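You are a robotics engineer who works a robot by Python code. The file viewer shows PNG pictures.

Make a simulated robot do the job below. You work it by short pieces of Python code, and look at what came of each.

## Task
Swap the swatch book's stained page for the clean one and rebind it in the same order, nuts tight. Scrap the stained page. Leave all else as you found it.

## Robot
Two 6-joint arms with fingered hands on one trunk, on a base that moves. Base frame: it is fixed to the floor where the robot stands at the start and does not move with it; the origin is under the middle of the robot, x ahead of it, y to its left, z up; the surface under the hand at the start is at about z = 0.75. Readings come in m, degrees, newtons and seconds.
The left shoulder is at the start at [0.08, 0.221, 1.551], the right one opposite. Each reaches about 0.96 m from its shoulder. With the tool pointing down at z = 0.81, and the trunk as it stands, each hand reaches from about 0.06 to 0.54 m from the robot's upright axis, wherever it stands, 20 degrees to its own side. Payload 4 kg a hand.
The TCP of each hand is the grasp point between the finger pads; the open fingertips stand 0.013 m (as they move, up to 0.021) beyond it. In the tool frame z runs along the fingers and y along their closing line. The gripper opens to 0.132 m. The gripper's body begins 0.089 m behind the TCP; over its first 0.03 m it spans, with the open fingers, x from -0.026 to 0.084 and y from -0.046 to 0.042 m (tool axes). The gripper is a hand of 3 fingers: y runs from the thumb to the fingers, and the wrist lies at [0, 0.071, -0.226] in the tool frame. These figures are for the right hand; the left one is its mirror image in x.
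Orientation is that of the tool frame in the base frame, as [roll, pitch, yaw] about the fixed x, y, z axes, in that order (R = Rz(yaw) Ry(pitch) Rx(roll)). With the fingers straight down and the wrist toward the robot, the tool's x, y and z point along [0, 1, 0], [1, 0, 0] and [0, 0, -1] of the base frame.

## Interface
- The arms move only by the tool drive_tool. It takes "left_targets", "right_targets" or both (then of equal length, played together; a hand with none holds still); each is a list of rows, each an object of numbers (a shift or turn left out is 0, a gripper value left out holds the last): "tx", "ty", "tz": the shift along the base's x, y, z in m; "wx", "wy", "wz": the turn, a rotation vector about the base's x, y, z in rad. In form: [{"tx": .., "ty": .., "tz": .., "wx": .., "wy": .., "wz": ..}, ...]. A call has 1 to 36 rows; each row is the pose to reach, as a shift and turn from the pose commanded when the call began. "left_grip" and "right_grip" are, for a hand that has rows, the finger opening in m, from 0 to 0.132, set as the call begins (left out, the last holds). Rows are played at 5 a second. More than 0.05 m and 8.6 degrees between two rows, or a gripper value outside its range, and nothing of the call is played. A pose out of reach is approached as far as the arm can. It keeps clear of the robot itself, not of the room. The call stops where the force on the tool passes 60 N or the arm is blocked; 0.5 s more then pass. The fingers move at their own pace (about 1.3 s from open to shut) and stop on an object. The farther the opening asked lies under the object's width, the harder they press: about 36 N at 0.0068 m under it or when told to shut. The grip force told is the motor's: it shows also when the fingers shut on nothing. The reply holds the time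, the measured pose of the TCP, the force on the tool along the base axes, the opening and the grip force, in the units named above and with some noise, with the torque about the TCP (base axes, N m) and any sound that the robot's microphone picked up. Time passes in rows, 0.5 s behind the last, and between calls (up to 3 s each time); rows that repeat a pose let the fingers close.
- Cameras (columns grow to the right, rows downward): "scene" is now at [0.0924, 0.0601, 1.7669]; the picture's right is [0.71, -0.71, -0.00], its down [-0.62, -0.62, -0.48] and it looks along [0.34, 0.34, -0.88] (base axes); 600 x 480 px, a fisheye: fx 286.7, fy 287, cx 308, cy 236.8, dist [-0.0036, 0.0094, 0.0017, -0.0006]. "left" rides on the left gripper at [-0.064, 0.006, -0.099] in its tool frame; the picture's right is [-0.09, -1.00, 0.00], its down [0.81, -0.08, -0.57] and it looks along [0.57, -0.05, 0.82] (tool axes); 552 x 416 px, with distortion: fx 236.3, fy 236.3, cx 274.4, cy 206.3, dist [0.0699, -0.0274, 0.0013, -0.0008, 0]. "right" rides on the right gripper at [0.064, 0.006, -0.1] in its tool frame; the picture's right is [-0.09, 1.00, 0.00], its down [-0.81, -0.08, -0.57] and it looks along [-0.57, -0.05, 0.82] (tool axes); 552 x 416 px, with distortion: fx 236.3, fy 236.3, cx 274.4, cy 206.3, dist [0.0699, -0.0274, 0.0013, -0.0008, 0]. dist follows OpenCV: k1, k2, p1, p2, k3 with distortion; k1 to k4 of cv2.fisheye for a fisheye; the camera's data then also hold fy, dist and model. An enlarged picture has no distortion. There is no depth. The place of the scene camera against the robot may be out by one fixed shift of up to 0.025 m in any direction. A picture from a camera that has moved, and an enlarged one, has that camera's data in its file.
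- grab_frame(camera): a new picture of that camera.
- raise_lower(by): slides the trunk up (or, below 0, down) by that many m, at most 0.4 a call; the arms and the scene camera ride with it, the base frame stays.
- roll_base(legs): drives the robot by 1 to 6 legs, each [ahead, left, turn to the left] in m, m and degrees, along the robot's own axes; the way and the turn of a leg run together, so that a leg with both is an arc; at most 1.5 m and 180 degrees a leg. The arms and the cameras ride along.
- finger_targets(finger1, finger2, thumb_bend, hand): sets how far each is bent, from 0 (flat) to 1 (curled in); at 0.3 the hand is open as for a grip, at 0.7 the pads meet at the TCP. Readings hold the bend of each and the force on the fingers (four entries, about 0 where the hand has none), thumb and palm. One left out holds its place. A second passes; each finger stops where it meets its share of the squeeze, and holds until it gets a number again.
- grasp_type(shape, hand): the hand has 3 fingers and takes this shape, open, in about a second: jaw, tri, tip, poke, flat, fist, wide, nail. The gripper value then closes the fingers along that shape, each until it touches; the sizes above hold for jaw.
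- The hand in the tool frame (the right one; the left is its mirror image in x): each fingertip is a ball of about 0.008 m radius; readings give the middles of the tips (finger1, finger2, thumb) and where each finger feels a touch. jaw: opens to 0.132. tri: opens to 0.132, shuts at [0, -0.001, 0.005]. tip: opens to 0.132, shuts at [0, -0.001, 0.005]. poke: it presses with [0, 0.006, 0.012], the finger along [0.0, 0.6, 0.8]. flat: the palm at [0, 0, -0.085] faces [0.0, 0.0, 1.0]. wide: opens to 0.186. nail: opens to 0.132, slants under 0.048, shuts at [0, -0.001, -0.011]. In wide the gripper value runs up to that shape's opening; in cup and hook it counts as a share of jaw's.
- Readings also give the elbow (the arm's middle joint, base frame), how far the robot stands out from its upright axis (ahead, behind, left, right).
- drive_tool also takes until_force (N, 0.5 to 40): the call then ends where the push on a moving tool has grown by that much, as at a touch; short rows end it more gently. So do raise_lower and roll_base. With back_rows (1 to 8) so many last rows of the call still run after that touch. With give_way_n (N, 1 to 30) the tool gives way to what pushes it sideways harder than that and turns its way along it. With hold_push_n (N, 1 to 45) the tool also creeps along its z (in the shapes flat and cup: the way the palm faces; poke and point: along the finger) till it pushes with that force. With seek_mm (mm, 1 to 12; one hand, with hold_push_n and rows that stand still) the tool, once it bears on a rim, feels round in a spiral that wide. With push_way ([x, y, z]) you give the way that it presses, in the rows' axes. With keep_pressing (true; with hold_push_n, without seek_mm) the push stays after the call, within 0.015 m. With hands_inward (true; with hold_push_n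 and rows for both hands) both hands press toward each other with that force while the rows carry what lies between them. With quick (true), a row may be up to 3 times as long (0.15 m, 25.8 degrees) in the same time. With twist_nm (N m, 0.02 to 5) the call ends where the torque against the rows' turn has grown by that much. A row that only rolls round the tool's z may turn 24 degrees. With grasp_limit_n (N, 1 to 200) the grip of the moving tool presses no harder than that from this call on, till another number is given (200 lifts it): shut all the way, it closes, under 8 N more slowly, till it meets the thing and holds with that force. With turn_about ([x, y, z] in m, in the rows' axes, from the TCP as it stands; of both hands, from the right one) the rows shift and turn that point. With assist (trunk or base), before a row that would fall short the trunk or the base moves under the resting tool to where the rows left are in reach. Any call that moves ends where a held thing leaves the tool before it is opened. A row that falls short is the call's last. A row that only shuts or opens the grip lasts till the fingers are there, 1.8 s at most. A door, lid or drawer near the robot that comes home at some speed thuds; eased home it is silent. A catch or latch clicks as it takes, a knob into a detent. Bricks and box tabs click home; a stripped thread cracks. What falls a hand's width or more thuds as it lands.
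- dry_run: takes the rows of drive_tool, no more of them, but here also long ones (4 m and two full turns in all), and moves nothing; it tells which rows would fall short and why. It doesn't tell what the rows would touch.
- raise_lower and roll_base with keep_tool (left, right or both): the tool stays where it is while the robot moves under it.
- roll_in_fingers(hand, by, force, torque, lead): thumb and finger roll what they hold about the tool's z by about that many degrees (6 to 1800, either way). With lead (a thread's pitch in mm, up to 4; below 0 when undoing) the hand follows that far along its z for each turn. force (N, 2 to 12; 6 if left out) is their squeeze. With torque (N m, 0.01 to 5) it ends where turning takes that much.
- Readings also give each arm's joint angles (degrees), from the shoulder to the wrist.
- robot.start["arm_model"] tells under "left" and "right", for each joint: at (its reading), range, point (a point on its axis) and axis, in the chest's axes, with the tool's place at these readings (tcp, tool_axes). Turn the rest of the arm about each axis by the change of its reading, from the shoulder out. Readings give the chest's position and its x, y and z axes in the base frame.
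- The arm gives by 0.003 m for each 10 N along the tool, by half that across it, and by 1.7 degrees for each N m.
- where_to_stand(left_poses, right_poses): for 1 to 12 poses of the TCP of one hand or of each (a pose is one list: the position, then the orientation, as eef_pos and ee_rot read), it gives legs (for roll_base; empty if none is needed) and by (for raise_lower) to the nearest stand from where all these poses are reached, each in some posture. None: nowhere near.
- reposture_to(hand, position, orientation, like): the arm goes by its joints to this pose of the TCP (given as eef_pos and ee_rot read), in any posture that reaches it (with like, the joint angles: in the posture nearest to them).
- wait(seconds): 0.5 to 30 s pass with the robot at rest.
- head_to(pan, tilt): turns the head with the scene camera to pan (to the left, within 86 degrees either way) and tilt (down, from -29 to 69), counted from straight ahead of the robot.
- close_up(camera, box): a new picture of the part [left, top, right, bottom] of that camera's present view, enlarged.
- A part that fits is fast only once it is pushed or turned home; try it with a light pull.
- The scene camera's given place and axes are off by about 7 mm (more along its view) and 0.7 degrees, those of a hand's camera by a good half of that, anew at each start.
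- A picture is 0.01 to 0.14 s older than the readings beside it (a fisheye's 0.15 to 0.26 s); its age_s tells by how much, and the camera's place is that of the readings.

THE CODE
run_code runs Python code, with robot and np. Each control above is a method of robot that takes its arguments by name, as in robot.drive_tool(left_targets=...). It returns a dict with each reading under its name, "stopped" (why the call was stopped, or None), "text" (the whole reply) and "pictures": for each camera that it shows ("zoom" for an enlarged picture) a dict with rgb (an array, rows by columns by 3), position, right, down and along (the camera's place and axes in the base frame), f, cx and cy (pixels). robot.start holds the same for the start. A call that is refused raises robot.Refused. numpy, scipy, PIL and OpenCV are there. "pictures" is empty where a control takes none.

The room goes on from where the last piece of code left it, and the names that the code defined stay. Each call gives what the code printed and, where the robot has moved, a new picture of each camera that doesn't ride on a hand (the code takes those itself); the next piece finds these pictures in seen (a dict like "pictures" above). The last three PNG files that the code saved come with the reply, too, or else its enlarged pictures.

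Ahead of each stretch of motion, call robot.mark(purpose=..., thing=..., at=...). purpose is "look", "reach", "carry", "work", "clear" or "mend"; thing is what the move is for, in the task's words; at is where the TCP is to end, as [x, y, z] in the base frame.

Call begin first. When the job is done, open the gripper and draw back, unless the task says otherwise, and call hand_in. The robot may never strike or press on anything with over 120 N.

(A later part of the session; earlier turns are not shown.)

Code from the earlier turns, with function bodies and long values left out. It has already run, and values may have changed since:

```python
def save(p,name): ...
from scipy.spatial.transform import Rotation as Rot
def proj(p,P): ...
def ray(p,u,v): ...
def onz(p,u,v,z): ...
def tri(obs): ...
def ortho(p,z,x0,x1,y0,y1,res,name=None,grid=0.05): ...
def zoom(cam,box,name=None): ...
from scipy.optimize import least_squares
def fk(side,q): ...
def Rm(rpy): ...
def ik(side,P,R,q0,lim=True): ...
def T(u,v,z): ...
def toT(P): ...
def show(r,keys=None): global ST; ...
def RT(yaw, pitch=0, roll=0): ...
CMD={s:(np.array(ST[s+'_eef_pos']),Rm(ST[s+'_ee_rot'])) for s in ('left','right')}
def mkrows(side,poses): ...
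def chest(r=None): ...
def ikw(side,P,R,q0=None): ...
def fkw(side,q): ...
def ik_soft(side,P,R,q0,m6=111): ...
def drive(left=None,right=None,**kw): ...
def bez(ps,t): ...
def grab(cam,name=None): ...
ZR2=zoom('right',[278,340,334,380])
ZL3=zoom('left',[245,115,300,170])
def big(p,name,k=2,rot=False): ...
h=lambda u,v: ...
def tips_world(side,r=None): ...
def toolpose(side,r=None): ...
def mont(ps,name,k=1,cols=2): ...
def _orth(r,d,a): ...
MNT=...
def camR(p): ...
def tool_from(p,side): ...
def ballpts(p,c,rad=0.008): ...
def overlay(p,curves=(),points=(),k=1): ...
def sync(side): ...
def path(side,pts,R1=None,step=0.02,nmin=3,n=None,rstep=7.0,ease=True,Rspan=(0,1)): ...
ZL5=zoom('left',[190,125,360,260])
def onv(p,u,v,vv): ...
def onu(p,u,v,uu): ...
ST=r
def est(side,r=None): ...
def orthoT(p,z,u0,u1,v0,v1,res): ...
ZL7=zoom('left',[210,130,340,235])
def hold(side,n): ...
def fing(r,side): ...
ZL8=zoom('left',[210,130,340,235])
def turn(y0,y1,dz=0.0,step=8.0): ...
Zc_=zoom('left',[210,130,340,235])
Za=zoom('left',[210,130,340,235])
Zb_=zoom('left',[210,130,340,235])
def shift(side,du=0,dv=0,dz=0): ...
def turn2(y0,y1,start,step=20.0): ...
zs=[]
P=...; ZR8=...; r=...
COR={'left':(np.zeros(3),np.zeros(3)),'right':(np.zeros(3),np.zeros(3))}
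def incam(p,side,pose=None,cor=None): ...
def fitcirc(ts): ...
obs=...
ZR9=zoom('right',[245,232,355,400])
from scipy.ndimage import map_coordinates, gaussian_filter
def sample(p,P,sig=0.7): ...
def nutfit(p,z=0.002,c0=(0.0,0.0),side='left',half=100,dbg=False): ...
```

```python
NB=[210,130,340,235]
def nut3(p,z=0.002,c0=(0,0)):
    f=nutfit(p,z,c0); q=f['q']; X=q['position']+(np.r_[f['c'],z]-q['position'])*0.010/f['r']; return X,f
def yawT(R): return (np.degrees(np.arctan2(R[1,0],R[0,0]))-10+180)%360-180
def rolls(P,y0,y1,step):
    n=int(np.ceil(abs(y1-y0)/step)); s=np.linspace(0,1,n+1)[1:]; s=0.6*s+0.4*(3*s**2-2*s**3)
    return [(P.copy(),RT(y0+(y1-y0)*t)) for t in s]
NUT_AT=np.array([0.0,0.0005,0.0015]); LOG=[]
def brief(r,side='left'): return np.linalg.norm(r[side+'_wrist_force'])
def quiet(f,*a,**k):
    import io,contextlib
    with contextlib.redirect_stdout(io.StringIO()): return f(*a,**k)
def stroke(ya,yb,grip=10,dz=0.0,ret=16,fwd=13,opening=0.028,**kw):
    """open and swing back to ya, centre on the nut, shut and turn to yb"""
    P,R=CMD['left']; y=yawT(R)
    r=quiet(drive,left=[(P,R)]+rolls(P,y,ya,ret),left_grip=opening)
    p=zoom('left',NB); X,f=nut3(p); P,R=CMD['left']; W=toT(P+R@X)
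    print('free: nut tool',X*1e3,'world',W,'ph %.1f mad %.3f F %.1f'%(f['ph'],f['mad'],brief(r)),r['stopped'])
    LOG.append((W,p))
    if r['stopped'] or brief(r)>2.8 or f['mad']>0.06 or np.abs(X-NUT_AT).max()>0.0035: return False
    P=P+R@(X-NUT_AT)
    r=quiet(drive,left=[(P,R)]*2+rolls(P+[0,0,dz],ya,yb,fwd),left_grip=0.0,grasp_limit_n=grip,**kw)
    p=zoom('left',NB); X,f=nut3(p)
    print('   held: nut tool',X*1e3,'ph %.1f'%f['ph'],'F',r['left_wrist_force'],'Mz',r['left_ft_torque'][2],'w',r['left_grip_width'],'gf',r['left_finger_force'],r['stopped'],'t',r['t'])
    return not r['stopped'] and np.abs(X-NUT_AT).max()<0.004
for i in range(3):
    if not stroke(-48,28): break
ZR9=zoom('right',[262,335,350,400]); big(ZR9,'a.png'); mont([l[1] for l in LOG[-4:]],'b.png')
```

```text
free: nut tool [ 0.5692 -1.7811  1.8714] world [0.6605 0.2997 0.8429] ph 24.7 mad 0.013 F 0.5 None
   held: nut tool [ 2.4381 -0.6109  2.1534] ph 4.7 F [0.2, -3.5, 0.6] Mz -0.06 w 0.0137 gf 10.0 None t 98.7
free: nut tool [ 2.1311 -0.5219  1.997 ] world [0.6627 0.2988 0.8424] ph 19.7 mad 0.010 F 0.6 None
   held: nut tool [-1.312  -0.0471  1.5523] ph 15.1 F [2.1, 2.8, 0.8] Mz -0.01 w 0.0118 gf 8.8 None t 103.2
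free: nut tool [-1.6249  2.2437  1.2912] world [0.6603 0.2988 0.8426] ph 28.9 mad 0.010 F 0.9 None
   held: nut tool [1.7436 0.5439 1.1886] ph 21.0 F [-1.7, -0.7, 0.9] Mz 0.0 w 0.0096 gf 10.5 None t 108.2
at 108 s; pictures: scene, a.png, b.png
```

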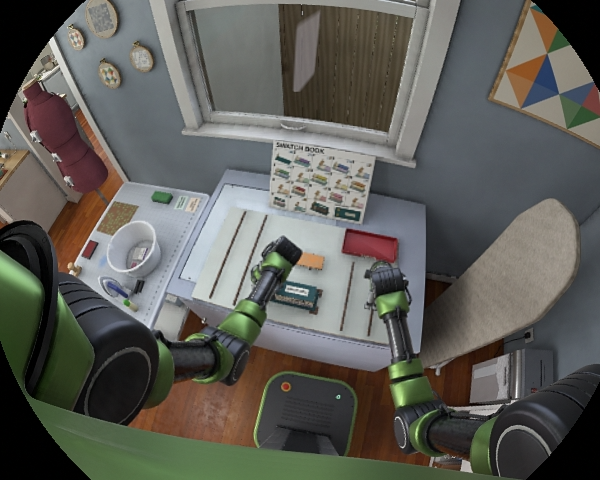

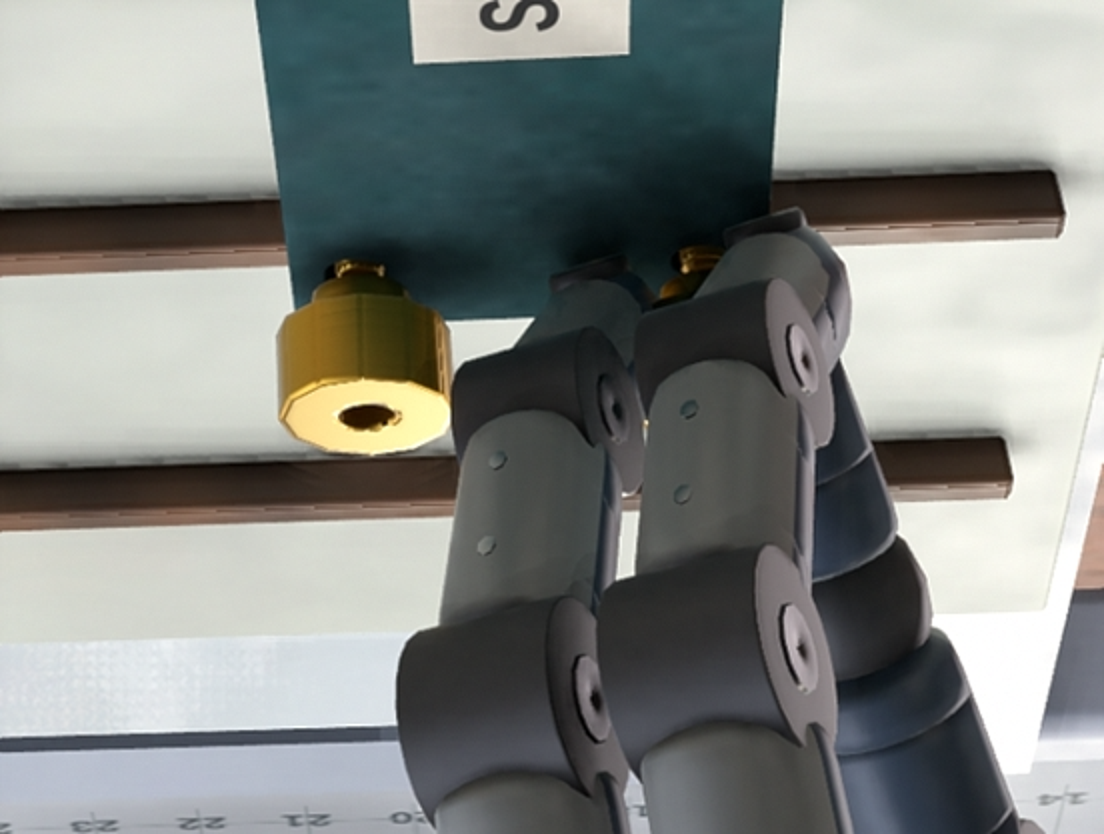

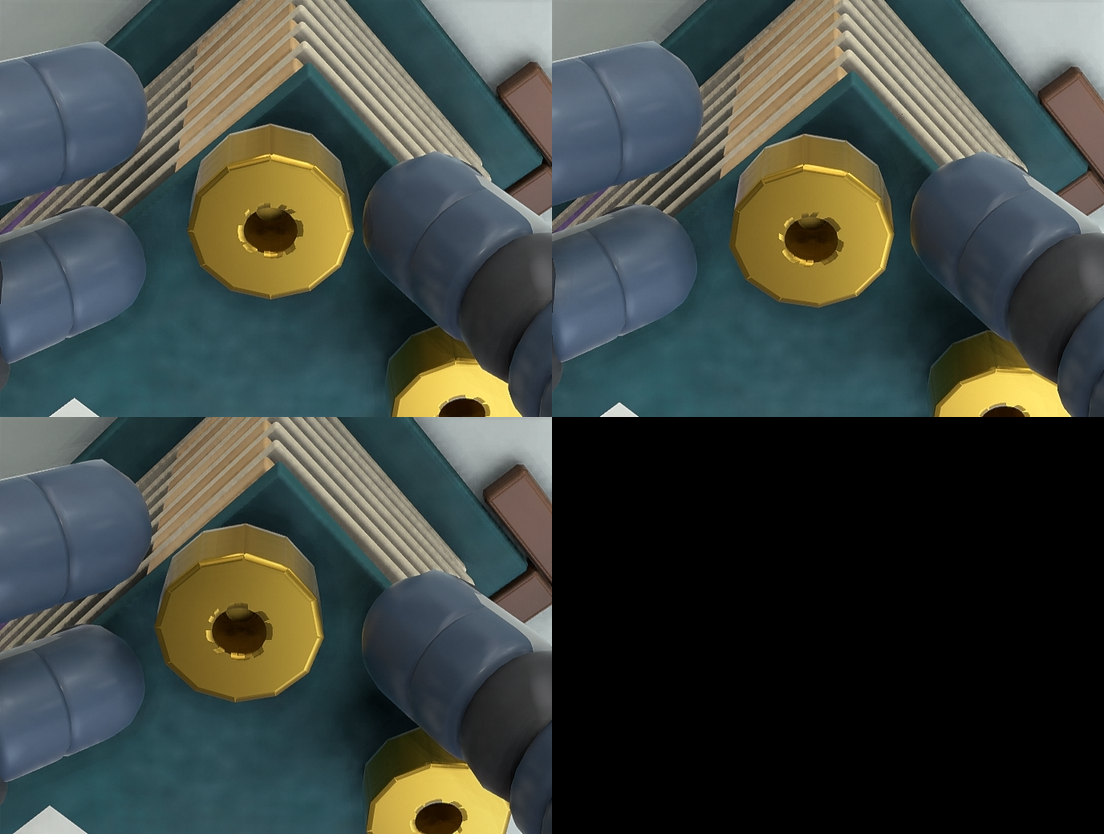

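```python
RL=[]
def stroke(ya,yb,grip=10,dz=0.0,ret=16,fwd=13,opening=0.028,gain=0.7,lim=0.0035,**kw):
    P,R=CMD['left']; y=yawT(R)
    r=quiet(drive,left=[(P,R)]+rolls(P,y,ya,ret),left_grip=opening)
    p=zoom('left',NB); X,f=nut3(p); P,R=CMD['left']; W=toT(P+R@X)
    RL.append(zoom('right',[278,340,334,380]))
    print('free: nut tool',X*1e3,'world',W,'ph %.1f mad %.3f F %.1f'%(f['ph'],f['mad'],brief(r)),r['stopped'])
    LOG.append((W,p))
    if r['stopped'] or brief(r)>2.8 or f['mad']>0.06 or np.abs(X-NUT_AT).max()>lim: return False
    P=P+R@(X-NUT_AT)*gain
    r=quiet(drive,left=[(P,R)]*2+rolls(P+[0,0,dz],ya,yb,fwd),left_grip=0.0,grasp_limit_n=grip,**kw)
    p=zoom('left',NB); X,f=nut3(p)
    print('   held: nut tool',X*1e3,'ph %.1f'%f['ph'],'F',r['left_wrist_force'],'Mz',r['left_ft_torque'][2],'w',r['left_grip_width'],'gf',r['left_finger_force'],r['stopped'],'t',r['t'])
    return not r['stopped'] and np.abs(X-NUT_AT).max()<0.004
for i in range(2):
    if not stroke(-48,28): break
mont([ZR2]+RL,'a.png'); mont([l[1] for l in LOG[-2:]],'b.png')
```

```text
free: nut tool [ 1.0397 -0.7835  1.9688] world [0.662  0.2989 0.8422] ph 5.7 mad 0.010 F 0.7 None
   held: nut tool [0.4652 2.1817 1.3009] ph 29.3 F [-1.8, 2.0, 0.6] Mz -0.06 w 0.0116 gf 10.0 None t 112.9
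free: nut tool [0.9607 1.1615 1.0922] world [0.6616 0.2978 0.8427] ph 13.9 mad 0.015 F 1.2 None
   held: nut tool [-0.0598 -0.658   0.9348] ph 13.8 F [0.4, 1.3, -0.6] Mz -0.02 w 0.0135 gf 10.0 None t 118.4
at 118 s; pictures: scene, a.png, b.png
```

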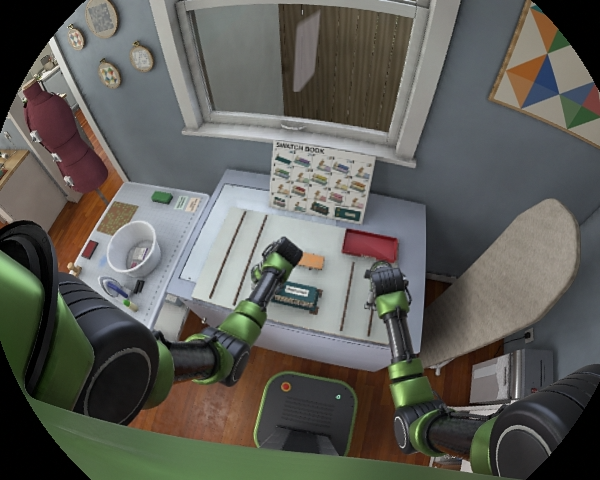

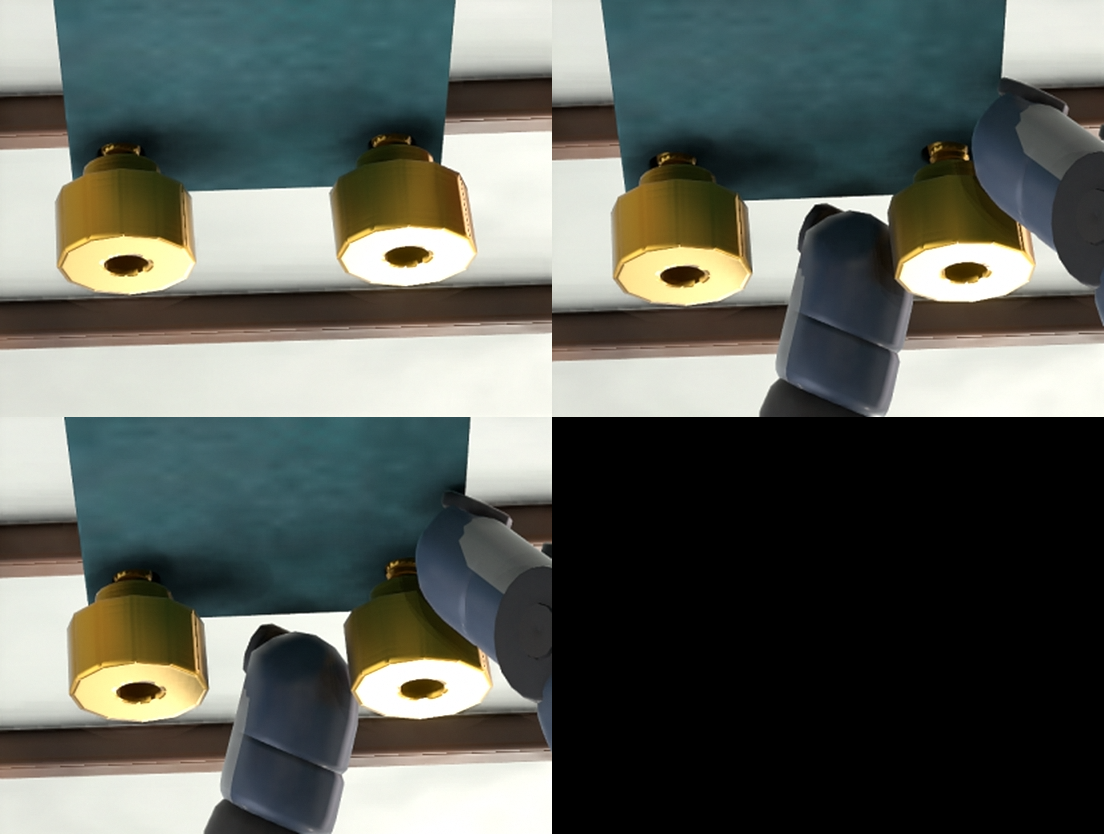

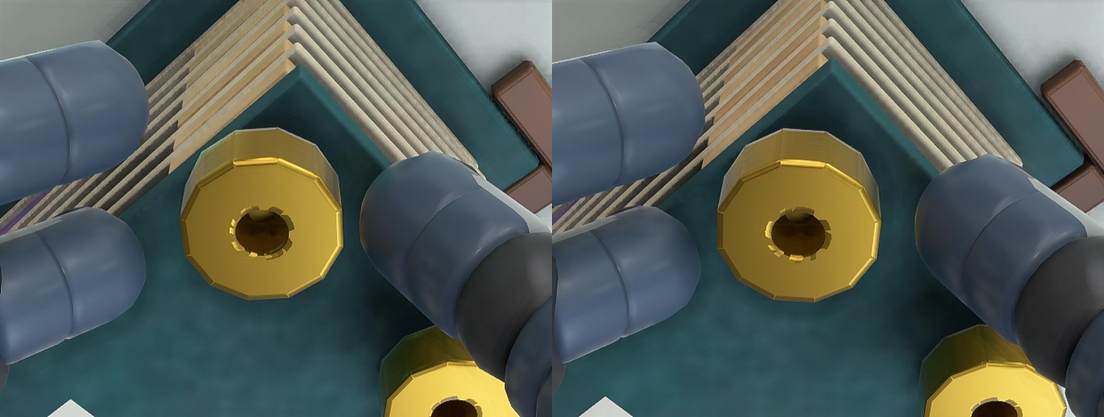

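```python
Zf=zoom('left',[130,100,400,300]); big(Zf,'a.png')
q=incam(ZL8,'left')
def onx(q,u,v,x):
    d=ray(q,u,v); return q['position']+d*(x-q['position'][0])/d[0]
for x in (-0.021,-0.022,-0.023):
    c=onx(q,*h(40,184),x); print(c,np.linalg.norm(onx(q,*h(193,180),x)-c),np.linalg.norm(onx(q,*h(55,127),x)-c))
# post tip from two views, relative to the nut's top
for p,top,tip in ((ZL3,h(539,460),h(540,431)),(ZL5,h(507,368),h(507,333)),(ZL7,h(513,457),h(514,412))):
    q=incam(p,'left'); d=ray(q,*top); 
    zt=0.0042 if p is ZL5 else (0.0036 if p is ZL7 else 0.0655)
    X=q['position']+d*(zt-q['position'][2])/d[2]; Y=onx(q,*tip,X[0]); print(X,Y,Y[2]-X[2])
print(ST['left_fingertips'])
```

```text
[-0.021   0.0246 -0.0122] 0.007378891787305399 0.0074050015923344805
[-0.022   0.024  -0.0144] 0.007184710424481579 0.007210133129378291
[-0.023   0.0234 -0.0167] 0.006990529061657754 0.0070152646664221425
[ 0.003  -0.0004  0.0655] [ 0.003  -0.0004  0.0693] 0.003804493259082553
[0.0002 0.0012 0.0042] [0.0002 0.0013 0.0101] 0.0058557161106461
[ 0.0015 -0.0001  0.0036] [ 0.0015 -0.0001  0.0094] 0.005776334121654583
[[-0.0118, 0.0109, 0.0039], [0.0119, 0.0088, 0.0049], [0.0, -0.0166, 0.0027]]
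at 118 s; pictures: a.png
```

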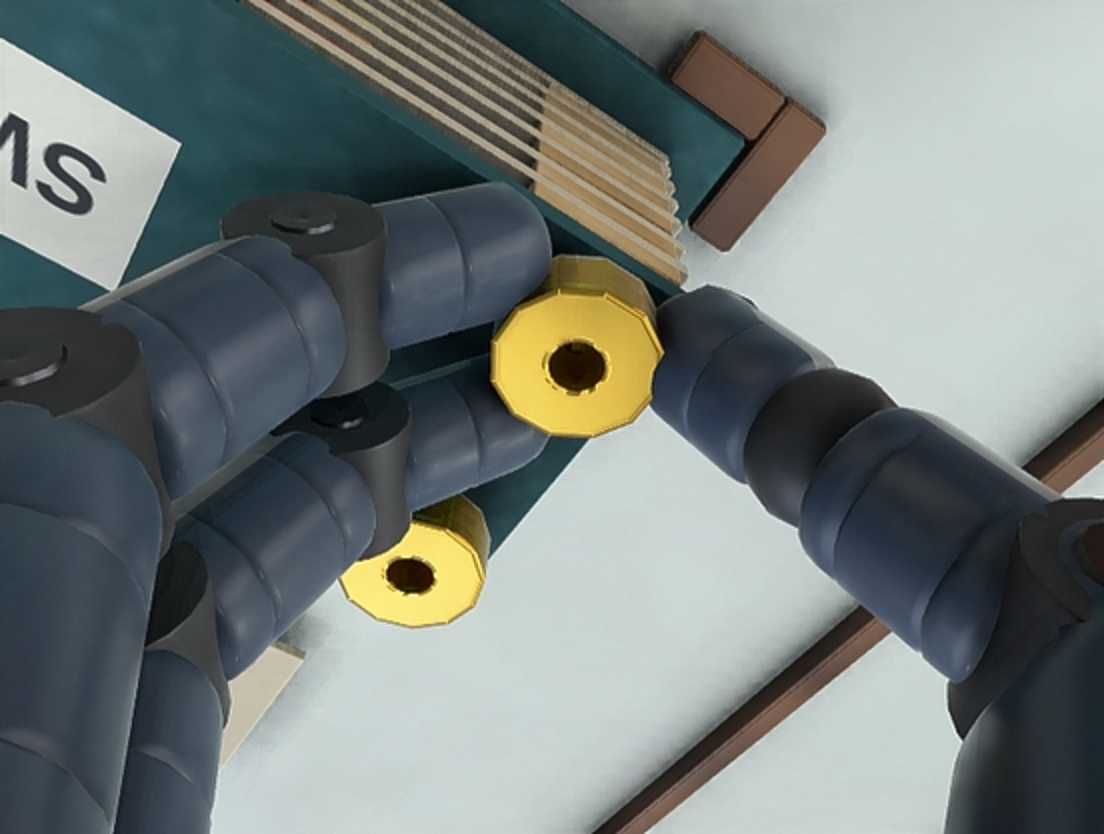

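```python
P=CMD['left'][0].copy(); print(toT(P))
for dz in (0,0.017):
    q=np.array(ST['left_joint angles']); o=[]
    q,e=ikw('left',P+[0,0,dz],RT(0),q);q,e=ikw('left',P+[0,0,dz],RT(-30),q)
    for y in range(-55,236,20):
        q,e=ikw('left',P+[0,0,dz],RT(y),q); o.append((y,int(q[3]),int(q[4]),int(q[5]),int(q[6]),round(float(e),2)))
    print(o)
ps=[(P,RT(y)) for y in list(range(28,215,15))]+[(P+[0,0,0.017],RT(y)) for y in range(210,-56,-15)]
print(robot.dry_run(left_targets=mkrows('left',ps))['text'])
```

```text
[0.662  0.2984 0.8441]
[(-55, 87, -32, -51, -123, 0.0), (-35, 84, -39, -64, -102, 0.0), (-15, 80, -40, -78, -86, 0.0), (5, 76, -38, -90, -71, 0.0), (25, 71, -32, -100, -55, 0.0), (45, 67, -25, -108, -39, 0.0), (65, 64, -14, -113, -23, 0.0), (85, 63, -3, -114, -5, 0.01), (105, 63, 8, -114, 12, 0.0), (125, 65, 19, -111, 30, 0.0), (145, 69, 28, -105, 46, 0.0), (165, 73, 35, -96, 62, 0.0), (185, 77, 39, -85, 77, 0.0), (205, 82, 40, -72, 92, 0.0), (225, 85, 37, -59, 110, 0.0)]
[(-55, 90, -31, -53, -125, 0.0), (-35, 87, -38, -67, -104, 0.0), (-15, 84, -40, -80, -88, 0.0), (5, 79, -38, -92, -72, 0.0), (25, 75, -33, -102, -57, 0.0), (45, 71, -25, -110, -41, 0.0), (65, 69, -15, -114, -24, 0.03), (85, 67, -3, -114, -5, 0.07), (105, 68, 8, -114, 13, 0.06), (125, 70, 19, -114, 31, 0.0), (145, 73, 29, -107, 48, 0.0), (165, 77, 35, -98, 64, 0.0), (185, 81, 39, -87, 79, 0.0), (205, 85, 40, -75, 94, 0.0), (225, 89, 36, -61, 112, 0.0)]
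left hand would fall short: row 14, 15, 21, 22, 23, 24, 25, 26 (row 14: joint 5 at its end (1 is at the shoulder); short by 0.014 m and 253.0 degrees; another posture of the arm reaches the last pose; with assist the robot looks for a place from which the rows are in reach)
left fingertips at the last pose, as now bent (base frame): [[0.585, 0.405, 0.856], [0.606, 0.393, 0.855], [0.611, 0.421, 0.857]]
at 118 s; pictures: scene
```

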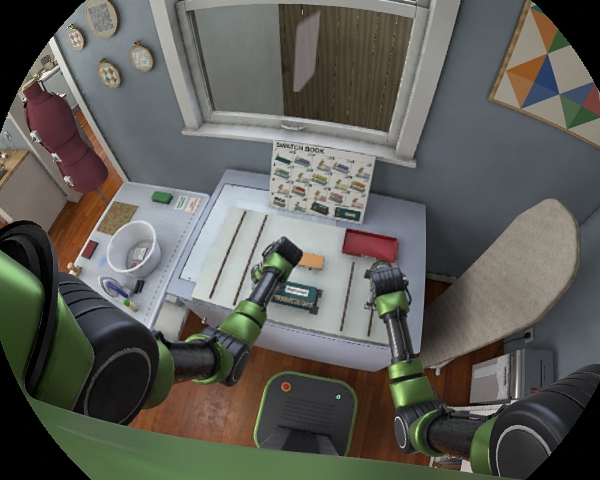

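```python
def mkrows(side,poses):
    P0,R0_=CMD[side]; rows=[]; prev=np.zeros(3)
    for P,R in poses:
        d=P-P0; w=Rot.from_matrix(R@R0_.T).as_rotvec(); a=np.linalg.norm(w)
        if a>1e-6:
            w2=w/a*(a-2*np.pi)
            if np.linalg.norm(w2-prev)<np.linalg.norm(w-prev): w=w2
        prev=w
        rows.append(dict(tx=float(d[0]),ty=float(d[1]),tz=float(d[2]),wx=float(w[0]),wy=float(w[1]),wz=float(w[2])))
    return rows
NUT_AT=np.array([0.0,0.0005,0.002])
P=CMD['left'][0].copy()
r=drive(left=rolls(P,28,75,10)); fing(r,'left')
a=zoom('left',[130,100,400,300]); X,f=nut3(zoom('left',NB)); print(X*1e3,f['ph']); b=zoom('right',[262,335,350,400]); mont([a,b],'a.png',k=2,cols=1)
```

```text
t 120.4 stopped: None
L T [0.6631 0.2978 0.8423] rot [-179.8, 0.0, 85.2] F [-2.3, 2.0, 0.1] M [0.01, 0.02, 0.01] w 0.0138 gf 10.2 q [-2.6, 11.6, 0.0, 64.0, -9.1, -114.6, -13.6]
  tips [[-0.0118, 0.0109, 0.0039], [0.0119, 0.0088, 0.0049], [0.0, -0.0166, 0.0027]] ff [3.4, 4.6, 0.1, 0.0, 8.1, 0.1] touch [[-0.0072, 0.0073, 0.004], [0.0076, 0.0052, 0.0051], [-0.0015, -0.011, 0.0026]] meanF None {}
[-0.0796 -0.6417  0.5839] 13.406447751113557
at 120 s; pictures: scene, a.png
```

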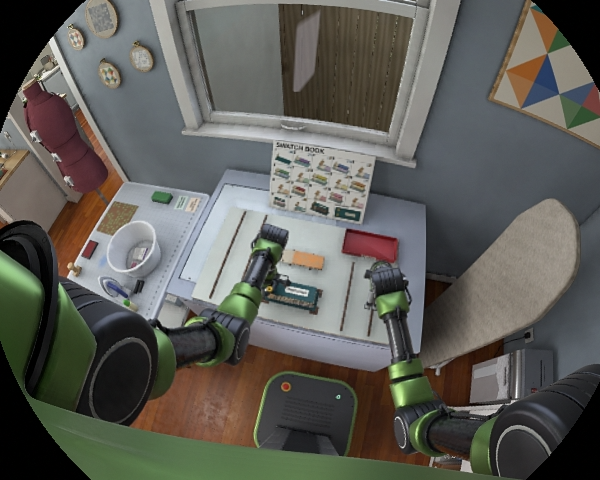

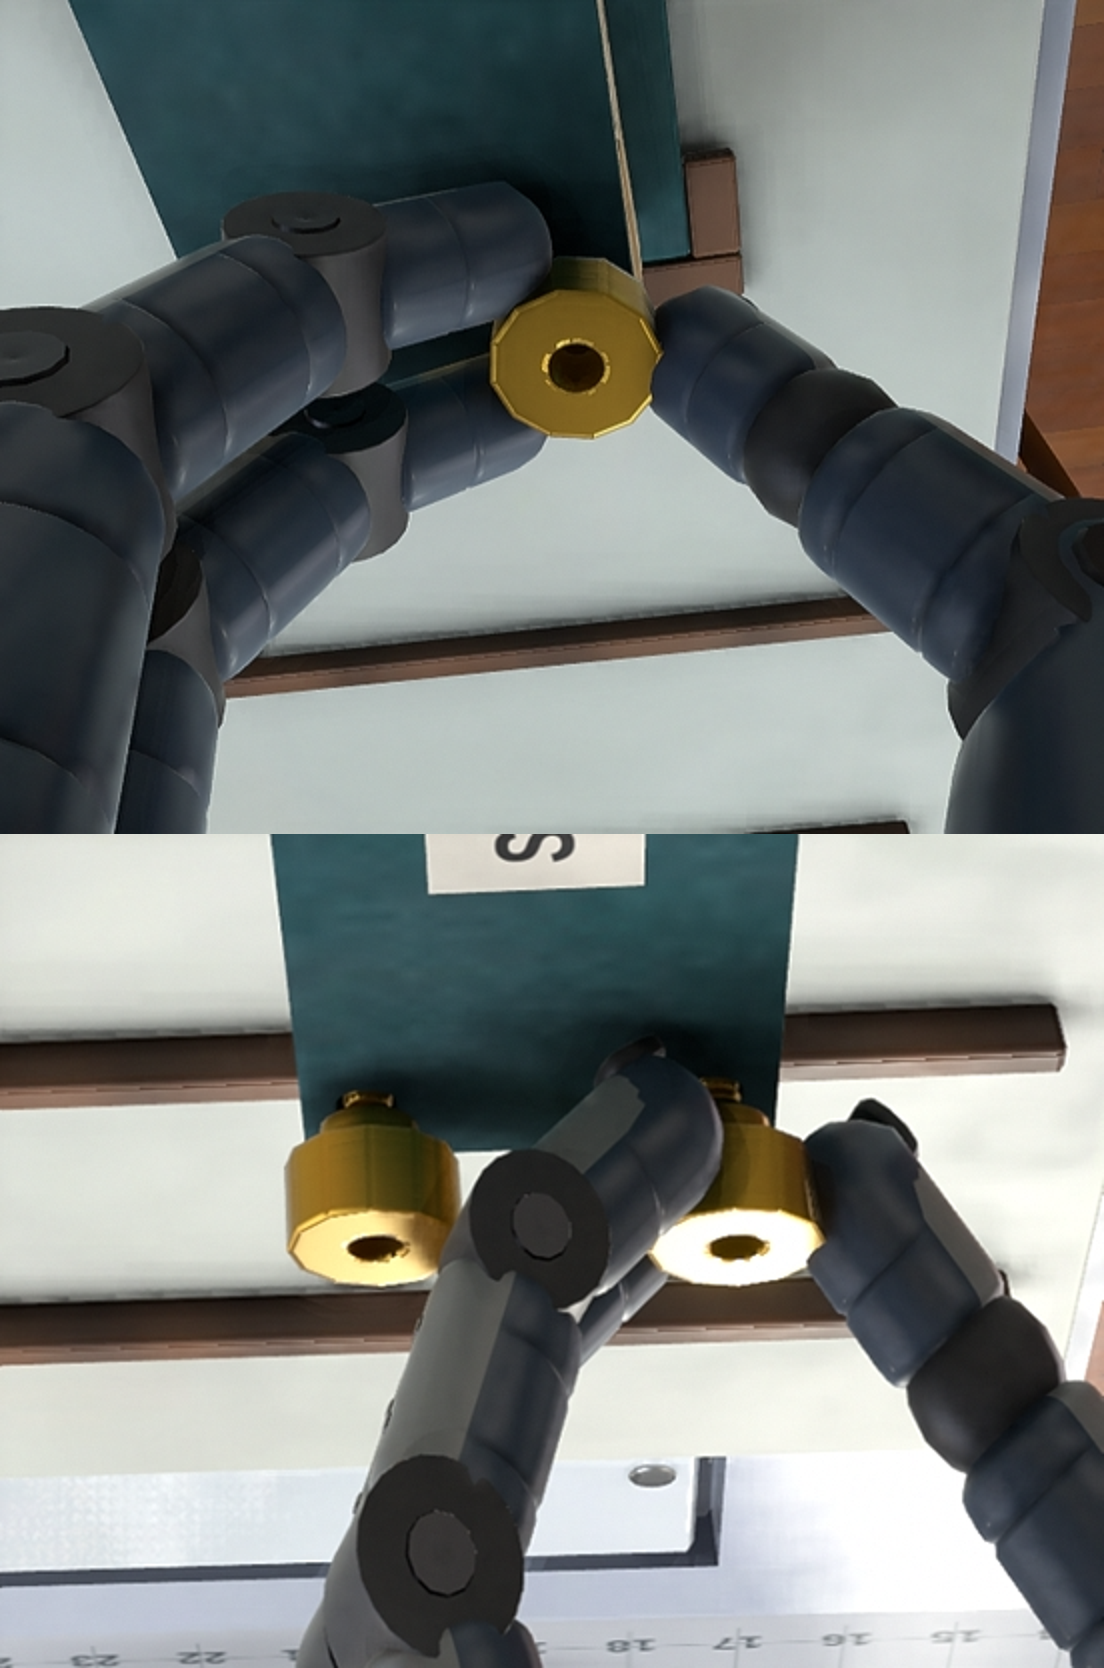

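```python
P=CMD['left'][0]+np.array([-0.0004,0.0004,0.0003])
r=drive(left=rolls(P,75,205,12)); fing(r,'left')
X,f=nut3(zoom('left',NB)); print(X*1e3,f['ph']); a=zoom('left',[130,100,400,300]); b=zoom('right',[262,335,350,400]); mont([a,b],'a.png',k=1,cols=2)
if not r['stopped'] and np.abs(X-NUT_AT).max()<0.004:
    r=drive(left=hold('left',1),left_grip=0.028)
    X,f=nut3(zoom('left',NB)); print('free',X*1e3,f['ph'],toT(CMD['left'][0]+CMD['left'][1]@X)); RL.append(zoom('right',[278,340,334,380]))
    z0=ST['chest position'][2]
    r=robot.raise_lower(by=0.033); show(r); print(r['chest position'],z0,r['trunk travel left (down, up)'])
    mont([ZR2,RL[-1]],'b.png')
```

```text
t 123.1 stopped: None
L T [0.663  0.2963 0.8429] rot [179.8, -0.2, -144.7] F [-1.7, 1.7, 0.3] M [0.0, 0.04, -0.02] w 0.014 gf 10.2 q [10.5, -3.7, 0.0, 82.3, 40.7, -72.3, 93.6]
  tips [[-0.0118, 0.0109, 0.0039], [0.0116, 0.0098, 0.0046], [0.0003, -0.0155, 0.0031]] ff [5.8, 6.5, 0.1, 0.0, 6.3, 0.0] touch [[-0.0076, 0.0077, 0.0043], [0.0076, 0.006, 0.0056], [-0.0012, -0.0101, 0.0029]] meanF None {}
[-0.0681  0.5295  0.6908] 12.443021955521733
t 124.2 stopped: None
L T [0.6627 0.2969 0.8438] rot [179.9, 0.0, -144.9] F [0.3, -0.2, 0.2] M [0.0, 0.01, 0.02] w 0.0288 gf 0.1 q [10.4, -3.8, 0.0, 82.5, 40.8, -72.3, 93.5]
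free [-0.0499  1.355   1.3182] 12.720789436658599 [0.6611 0.3001 0.8431]
t 125.2 stopped: None
L T [0.6628 0.296  0.8765] rot [179.9, 0.0, -144.9] F [0.3, 0.3, -0.4] M [0.03, 0.02, 0.02] w 0.0281 gf 0.0 q [10.4, -3.8, 0.0, 82.7, 40.7, -72.4, 93.6]
R T [ 0.6995 -0.0418  0.9344] rot [-180.0, 0.0, -80.1] F [0.5, 0.7, -0.4] M [0.0, -0.01, 0.03] w 0.0846 gf 0.0 q [-17.2, -5.3, 0.0, 94.2, -14.8, -51.1, -156.8]
[0.2053, 0.1108, 1.5829] 1.5506 [-0.837, 0.003]
at 125 s; pictures: scene, a.png, b.png
```

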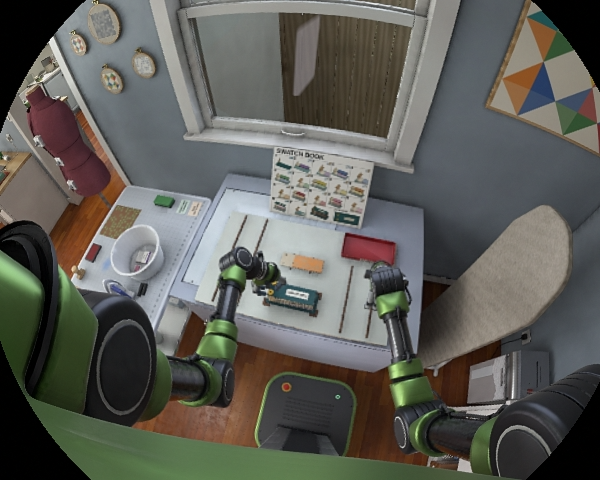

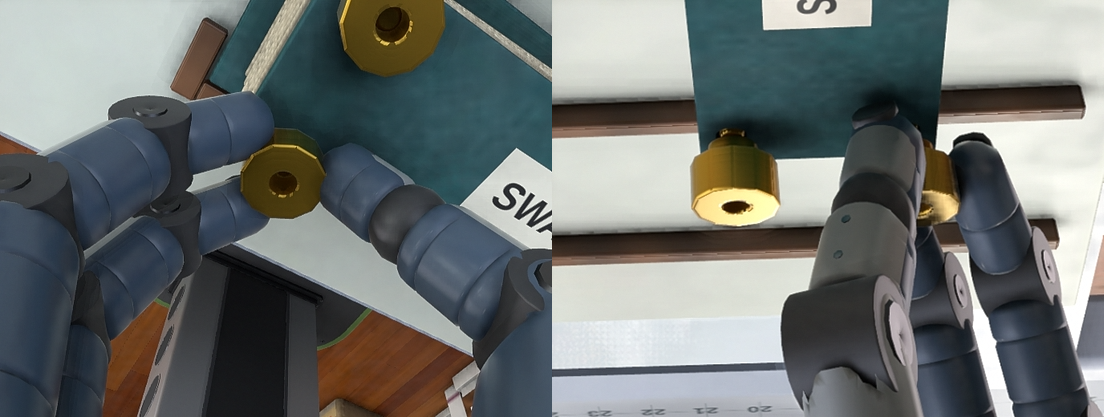

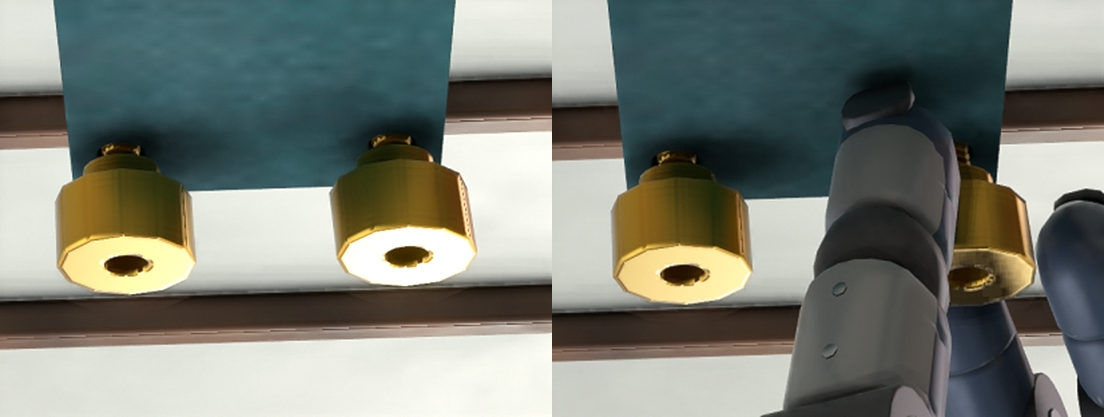

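```python
for s_ in CMD: CMD[s_]=(CMD[s_][0]+[0,0,0.033],CMD[s_][1])
YAW=205.0
def sm(x): x=np.clip(x,0,1); return 3*x*x-2*x**3
def swing(P1,y0,y1,lift=0.015,step=18,up=35,down=(65,10)):
    """open-handed swing from yaw y0 to y1, over the other nut, ending at P1"""
    P0=CMD['left'][0]; n=int(np.ceil(abs(y1-y0)/step))+1; s=np.linspace(0,1,n+1)[1:]; s=0.55*s+0.45*sm(s); out=[]
    for t in s:
        gone=abs(y1-y0)*t; left=abs(y1-y0)-gone; P=P0+(P1-P0)*sm(t*1.2); zt=P1[2]+lift
        z=P0[2]+(zt-P0[2])*sm(gone/up) if P0[2]<zt else P0[2]+(zt-P0[2])*sm(gone/80)
        z=z-lift*sm((down[0]-left)/(down[0]-down[1])); P[2]=z; out.append((P,RT(y0+(y1-y0)*t)))
    return out
def other_nut(W):
    P,R=CMD['left']; t=R.T@(W-P); p0=grab('left'); uv=proj(incam(p0,'left'),t)[0]
    b=[uv[0]-50,uv[1]-40,uv[0]+50,uv[1]+40]
    if b[1]<0: b[3]-=b[1]; b[1]=0
    p=zoom('left',b); X,f=nut3(p,t[2],t[:2]); return X,f,p
def longstroke(Pg,ya,yb,other=None,lift=0.015,pull=0.0015,grip=10,pitch=0.0008,first=True,fwd=13,**kw):
    global YAW
    P,R=CMD['left']
    r=quiet(drive,left=([(np.r_[P[:2],min(P[2],Pg[2])],R)] if first else [])+swing(Pg,YAW,ya,lift),left_grip=0.028,quick=True); YAW=ya
    p=zoom('left',NB); X,f=nut3(p); P,R=CMD['left']; W=toT(P+R@X); LOG.append((W,p))
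    print('free: nut tool',X*1e3,'world',W,'ph %.1f mad %.3f F %.1f'%(f['ph'],f['mad'],brief(r)),r['stopped'])
    if r['stopped'] or brief(r)>2.8 or f['mad']>0.06 or np.abs(X-NUT_AT).max()>0.0035: return None
    P=P+R@((X-NUT_AT)*[0.7,0.7,1]); ps=rolls(P,ya,yb,fwd); rise=pitch*(yb-ya)/360
    ps=[(p_+[0,0,rise*(i+1)/len(ps)],R_) for i,(p_,R_) in enumerate(ps)]; Pn=ps[-1][0].copy()
    if pull: ps+=[(Pn+[0,0,pull],ps[-1][1])]
    r=quiet(drive,left=[(P,R)]*2+ps,left_grip=0.0,grasp_limit_n=grip,quick=True,**kw); YAW=yb if not r['stopped'] else (yawT(CMD['left'][1])+90)%360-90
    p=zoom('left',NB); X,f=nut3(p)
    print('   held: nut tool',X*1e3,'ph %.1f'%f['ph'],'F',r['left_wrist_force'],'Mz',r['left_ft_torque'][2],'w',r['left_grip_width'],r['stopped'],'t',r['t'])
    if other is not None:
        X2,f2,p2=other_nut(other); print('   other',X2*1e3,'mad %.3f'%f2['mad'],'height over the other nut %.2f mm'%((X2[2]-X[2])*1e3))
    return Pn if not r['stopped'] and np.abs(X-NUT_AT).max()<0.004 else None
FAR=T(0.7035,0.2985,0.8418)
Pg=longstroke(T(0.6615,0.2988,0.8451),-52,205,FAR,first=False)
a=zoom('left',[130,20,400,260]); b=zoom('right',[262,315,350,380]); mont([a,b],'a.png',k=1,cols=2)
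```

```text
free: nut tool [-0.0204 -0.7056  1.6902] world [0.662  0.2993 0.8434] ph 25.6 mad 0.010 F 0.7 None
   held: nut tool [0.9272 0.4674 2.5927] ph 20.0 F [-0.3, 0.2, -2.2] Mz -0.01 w 0.0127 None t 134.8
   other [-36.4098 -17.9386   4.1486] mad 0.010 height over the other nut 1.56 mm
at 135 s; pictures: scene, a.png
```

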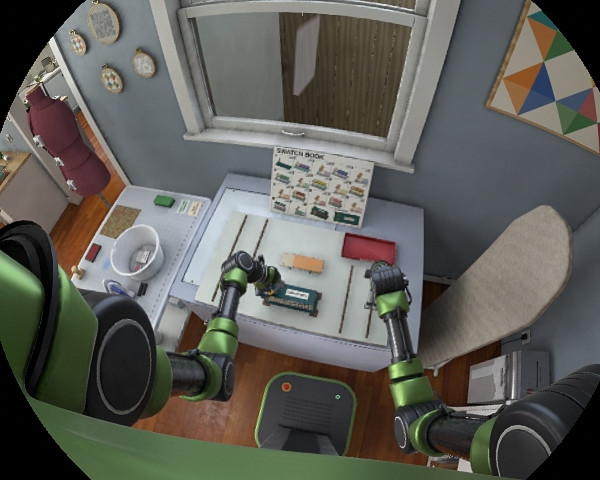

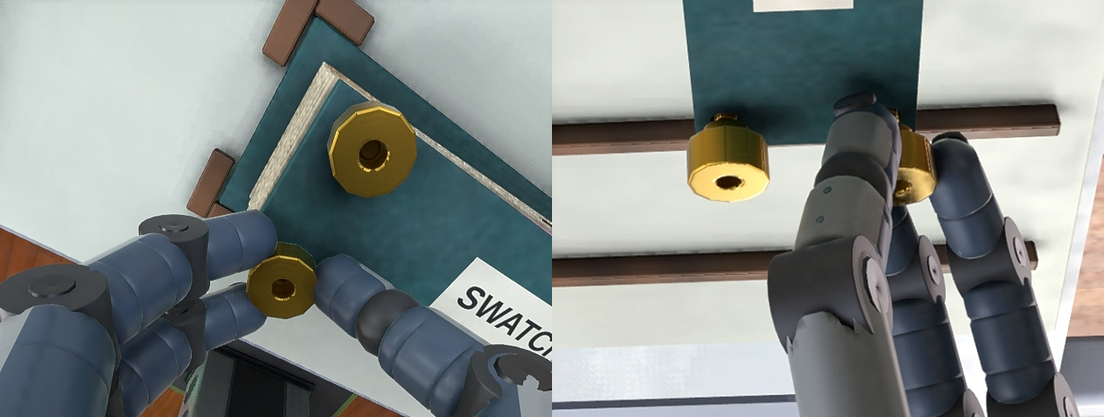

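```python
Pg=longstroke(Pg,-52,205,FAR)
a=zoom('left',[130,20,400,260]); b=zoom('right',[262,315,350,380]); mont([a,b],'a.png',k=1,cols=2)
```

```text
free: nut tool [-0.103   1.0067  1.772 ] world [0.6613 0.2988 0.8442] ph 2.6 mad 0.010 F 0.8 None
   held: nut tool [0.4405 0.0233 2.1383] ph 18.6 F [-2.6, 4.4, -1.5] Mz 0.01 w 0.0133 None t 144.4
   other [-36.5247 -18.1253   5.0742] mad 0.013 height over the other nut 2.94 mm
at 145 s; pictures: scene, a.png
```

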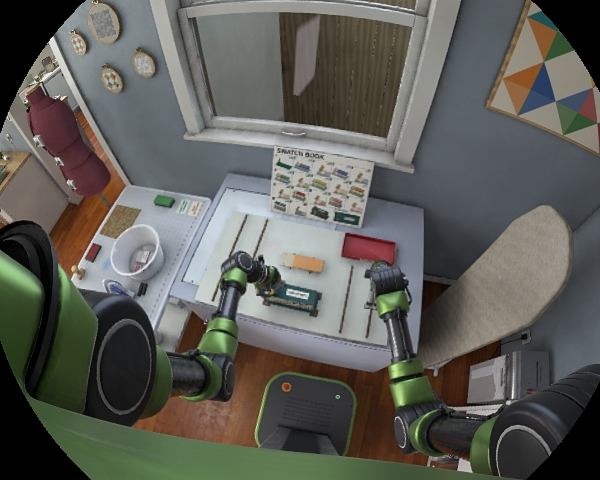

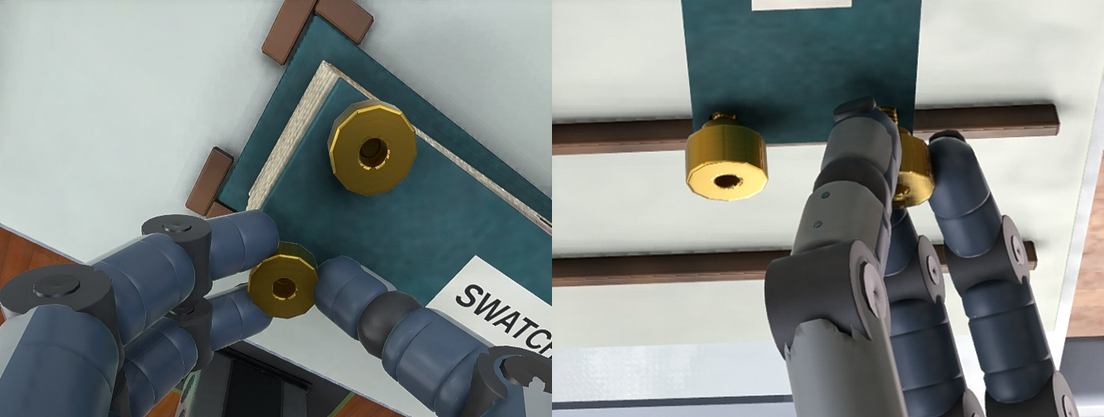

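```python
def longstroke(Pg,ya,yb,other=None,lift=0.015,pull=0.0015,grip=10,pitch=0.0008,first=True,fwd=13,drift=(-0.0005,0.0009),**kw):
    global YAW
    P,R=CMD['left']; dr=T(drift[0],drift[1],0)*np.sign(yb-ya)
    r=quiet(drive,left=([(np.r_[P[:2],min(P[2],Pg[2])],R)] if first else [])+swing(Pg,YAW,ya,lift),left_grip=0.028,quick=True); YAW=ya
    p=zoom('left',NB); X,f=nut3(p); P,R=CMD['left']; W=toT(P+R@X); LOG.append((W,p)); RL.append(zoom('right',[278,322,334,362]))
    print('free: nut tool',X*1e3,'world',W,'ph %.1f mad %.3f F %.1f'%(f['ph'],f['mad'],brief(r)),r['stopped'])
    if r['stopped'] or brief(r)>2.8 or f['mad']>0.06 or np.abs(X-NUT_AT).max()>0.0035: return None
    P=P+R@((X-NUT_AT)*[0.7,0.7,1]); ps=rolls(P,ya,yb,fwd); rise=pitch*(yb-ya)/360
    ps=[(p_+(dr+[0,0,rise])*(i+1)/len(ps),R_) for i,(p_,R_) in enumerate(ps)]; Pn=ps[-1][0].copy()
    if pull: ps+=[(Pn+[0,0,pull],ps[-1][1])]
    r=quiet(drive,left=[(P,R)]*2+ps,left_grip=0.0,grasp_limit_n=grip,quick=True,**kw); YAW=yb if not r['stopped'] else (yawT(CMD['left'][1])+90)%360-90
    p=zoom('left',NB); X,f=nut3(p)
    print('   held: nut tool',X*1e3,'ph %.1f'%f['ph'],'F',r['left_wrist_force'],'Mz',r['left_ft_torque'][2],'w',r['left_grip_width'],r['stopped'],'t',r['t'])
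    if other is not None:
        X2,f2,p2=other_nut(other); print('   other',X2*1e3,'mad %.3f'%f2['mad'],'height over the other nut %.2f mm'%((X2[2]-X[2])*1e3))
    return Pn-dr if not r['stopped'] and np.abs(X-NUT_AT).max()<0.004 else None
Pg=longstroke(Pg,-52,205,FAR)
a=zoom('left',[130,20,400,260]); b=zoom('right',[278,322,334,362]); mont([a,b,LOG[-1][1],RL[-1]],'a.png',k=1,cols=2)
```

```text
free: nut tool [-0.0106 -0.4637  1.7629] world [0.6622 0.2995 0.845 ] ph 25.1 mad 0.009 F 0.6 None
   held: nut tool [-0.1197  0.4924  0.9482] ph 5.5 F [-1.6, -2.1, -0.2] Mz 0.02 w 0.0109 None t 154.6
   other [-36.6625 -18.3308   5.7212] mad 0.008 height over the other nut 4.77 mm
at 155 s; pictures: scene, a.png
```

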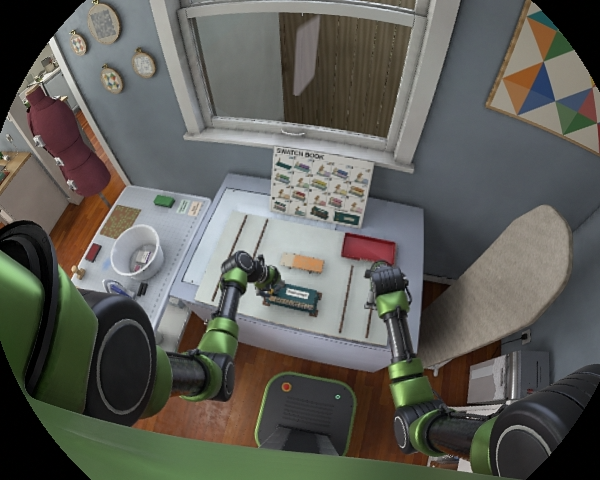

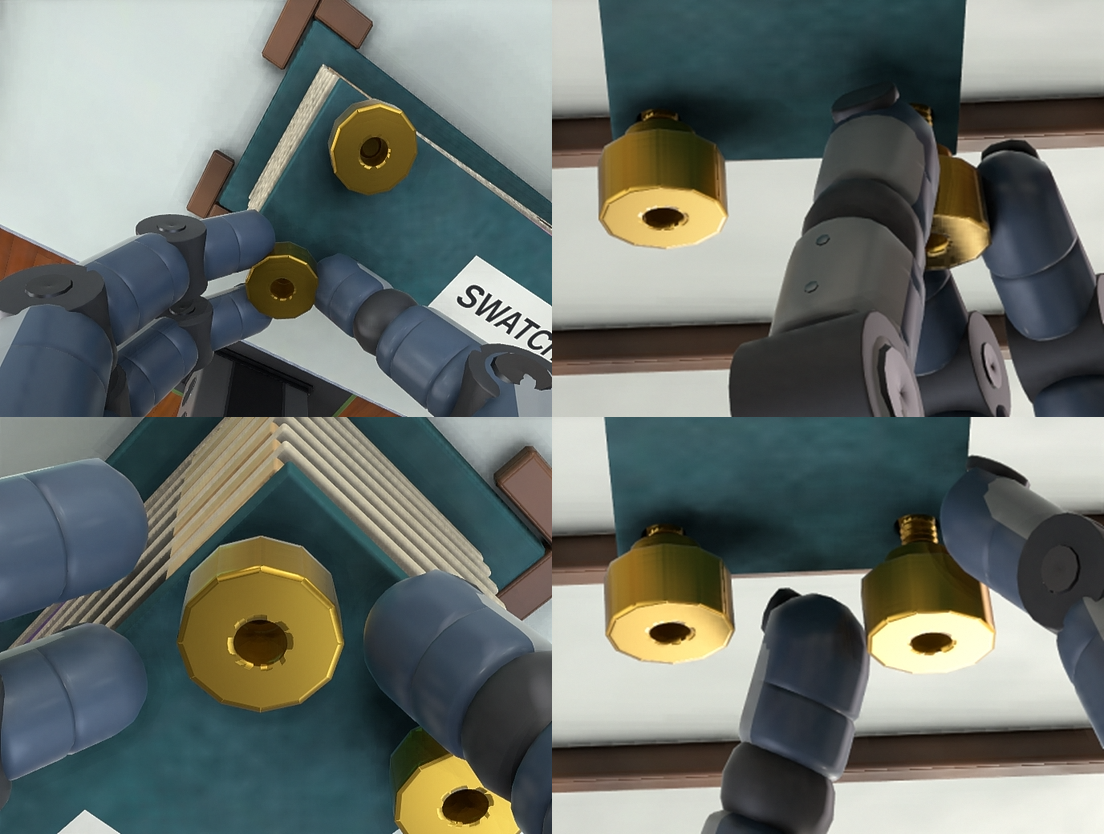

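```python
P,R=CMD['left']; print(toT(P))
r=drive(left=[(P+[-0.0003,-0.0004,0.0015],R),(P+[-0.0003,-0.0004,0.003],R)])
X,f=nut3(zoom('left',NB)); X2,f2,p2=other_nut(FAR); print(X*1e3,X2*1e3,(X2-X)[2]*1e3)
a=zoom('left',[130,20,400,260]); b=zoom('right',[278,322,334,362]); mont([a,b],'a.png',k=1,cols=2)
```

```text
[0.6619 0.3005 0.8491]
t 155.6 stopped: None
L T [0.6644 0.2993 0.8499] rot [-179.9, -0.1, -144.8] F [0.9, 0.5, 0.4] M [0.0, -0.05, 0.0] w 0.0114 gf 6.8 q [10.9, -2.2, 0.0, 76.4, 42.0, -69.0, 89.9]
[-0.3821  0.6016  0.7895] [-35.3322 -18.9231   8.2943] 7.5048198372664885
at 156 s; pictures: scene, a.png
```

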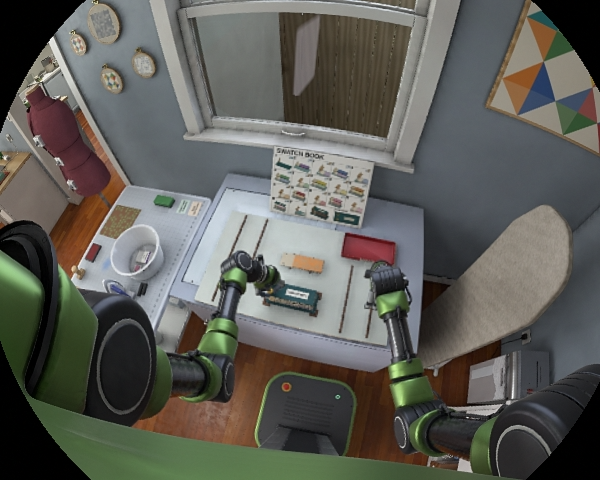

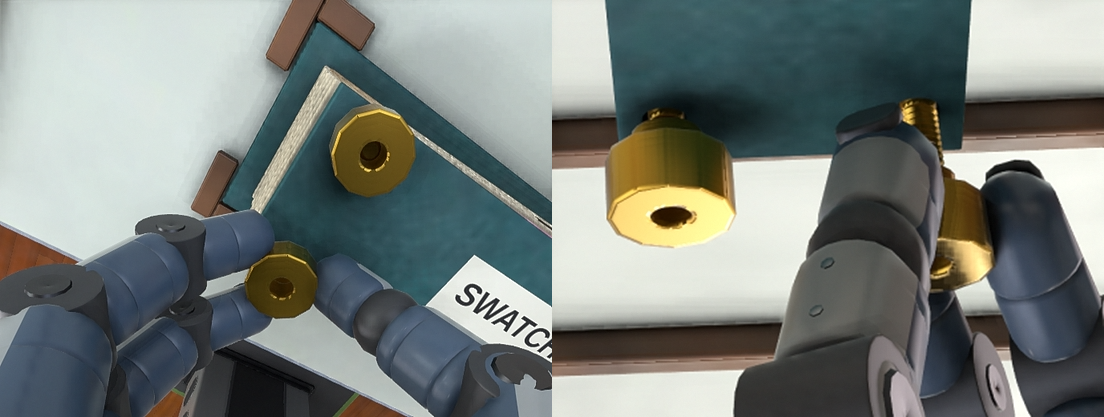

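```python
c=toT(CMD['left'][0])
robot.mark(purpose='carry',thing='near nut',at=T(0.66,0.388,0.772).tolist())
ps=path('left',[(c[0],c[1],0.875),(0.66,0.388,0.87),(0.66,0.388,0.785)],RT(180),step=0.02,Rspan=(0.2,0.9))
print(robot.dry_run(left_targets=mkrows('left',ps))['text'][:200])
r=drive(left=ps); YAW=180.
X,f=nut3(zoom('left',NB)); print(X*1e3)
L3=grab('left','a.png'); Zp=zoom('right',[278,322,334,362]); big(Zp,'b.png')
```

```text
every row is in reach
left fingertips at the last pose, as now bent (base frame): [[0.593, 0.508, 0.779], [0.57, 0.502, 0.779], [0.586, 0.479, 0.78]]
t 158.6 stopped: None
L T [0.6607 0.3866 0.7843] rot [180.0, -0.2, -169.7] F [-0.2, -0.4, -0.6] M [0.03, 0.02, -0.01] w 0.0115 gf 7.1 q [23.4, 14.6, 0.0, 42.4, 36.8, -78.4, 51.8]
[-0.0687  0.3081  1.2228]
at 159 s; pictures: scene, a.png, b.png
```

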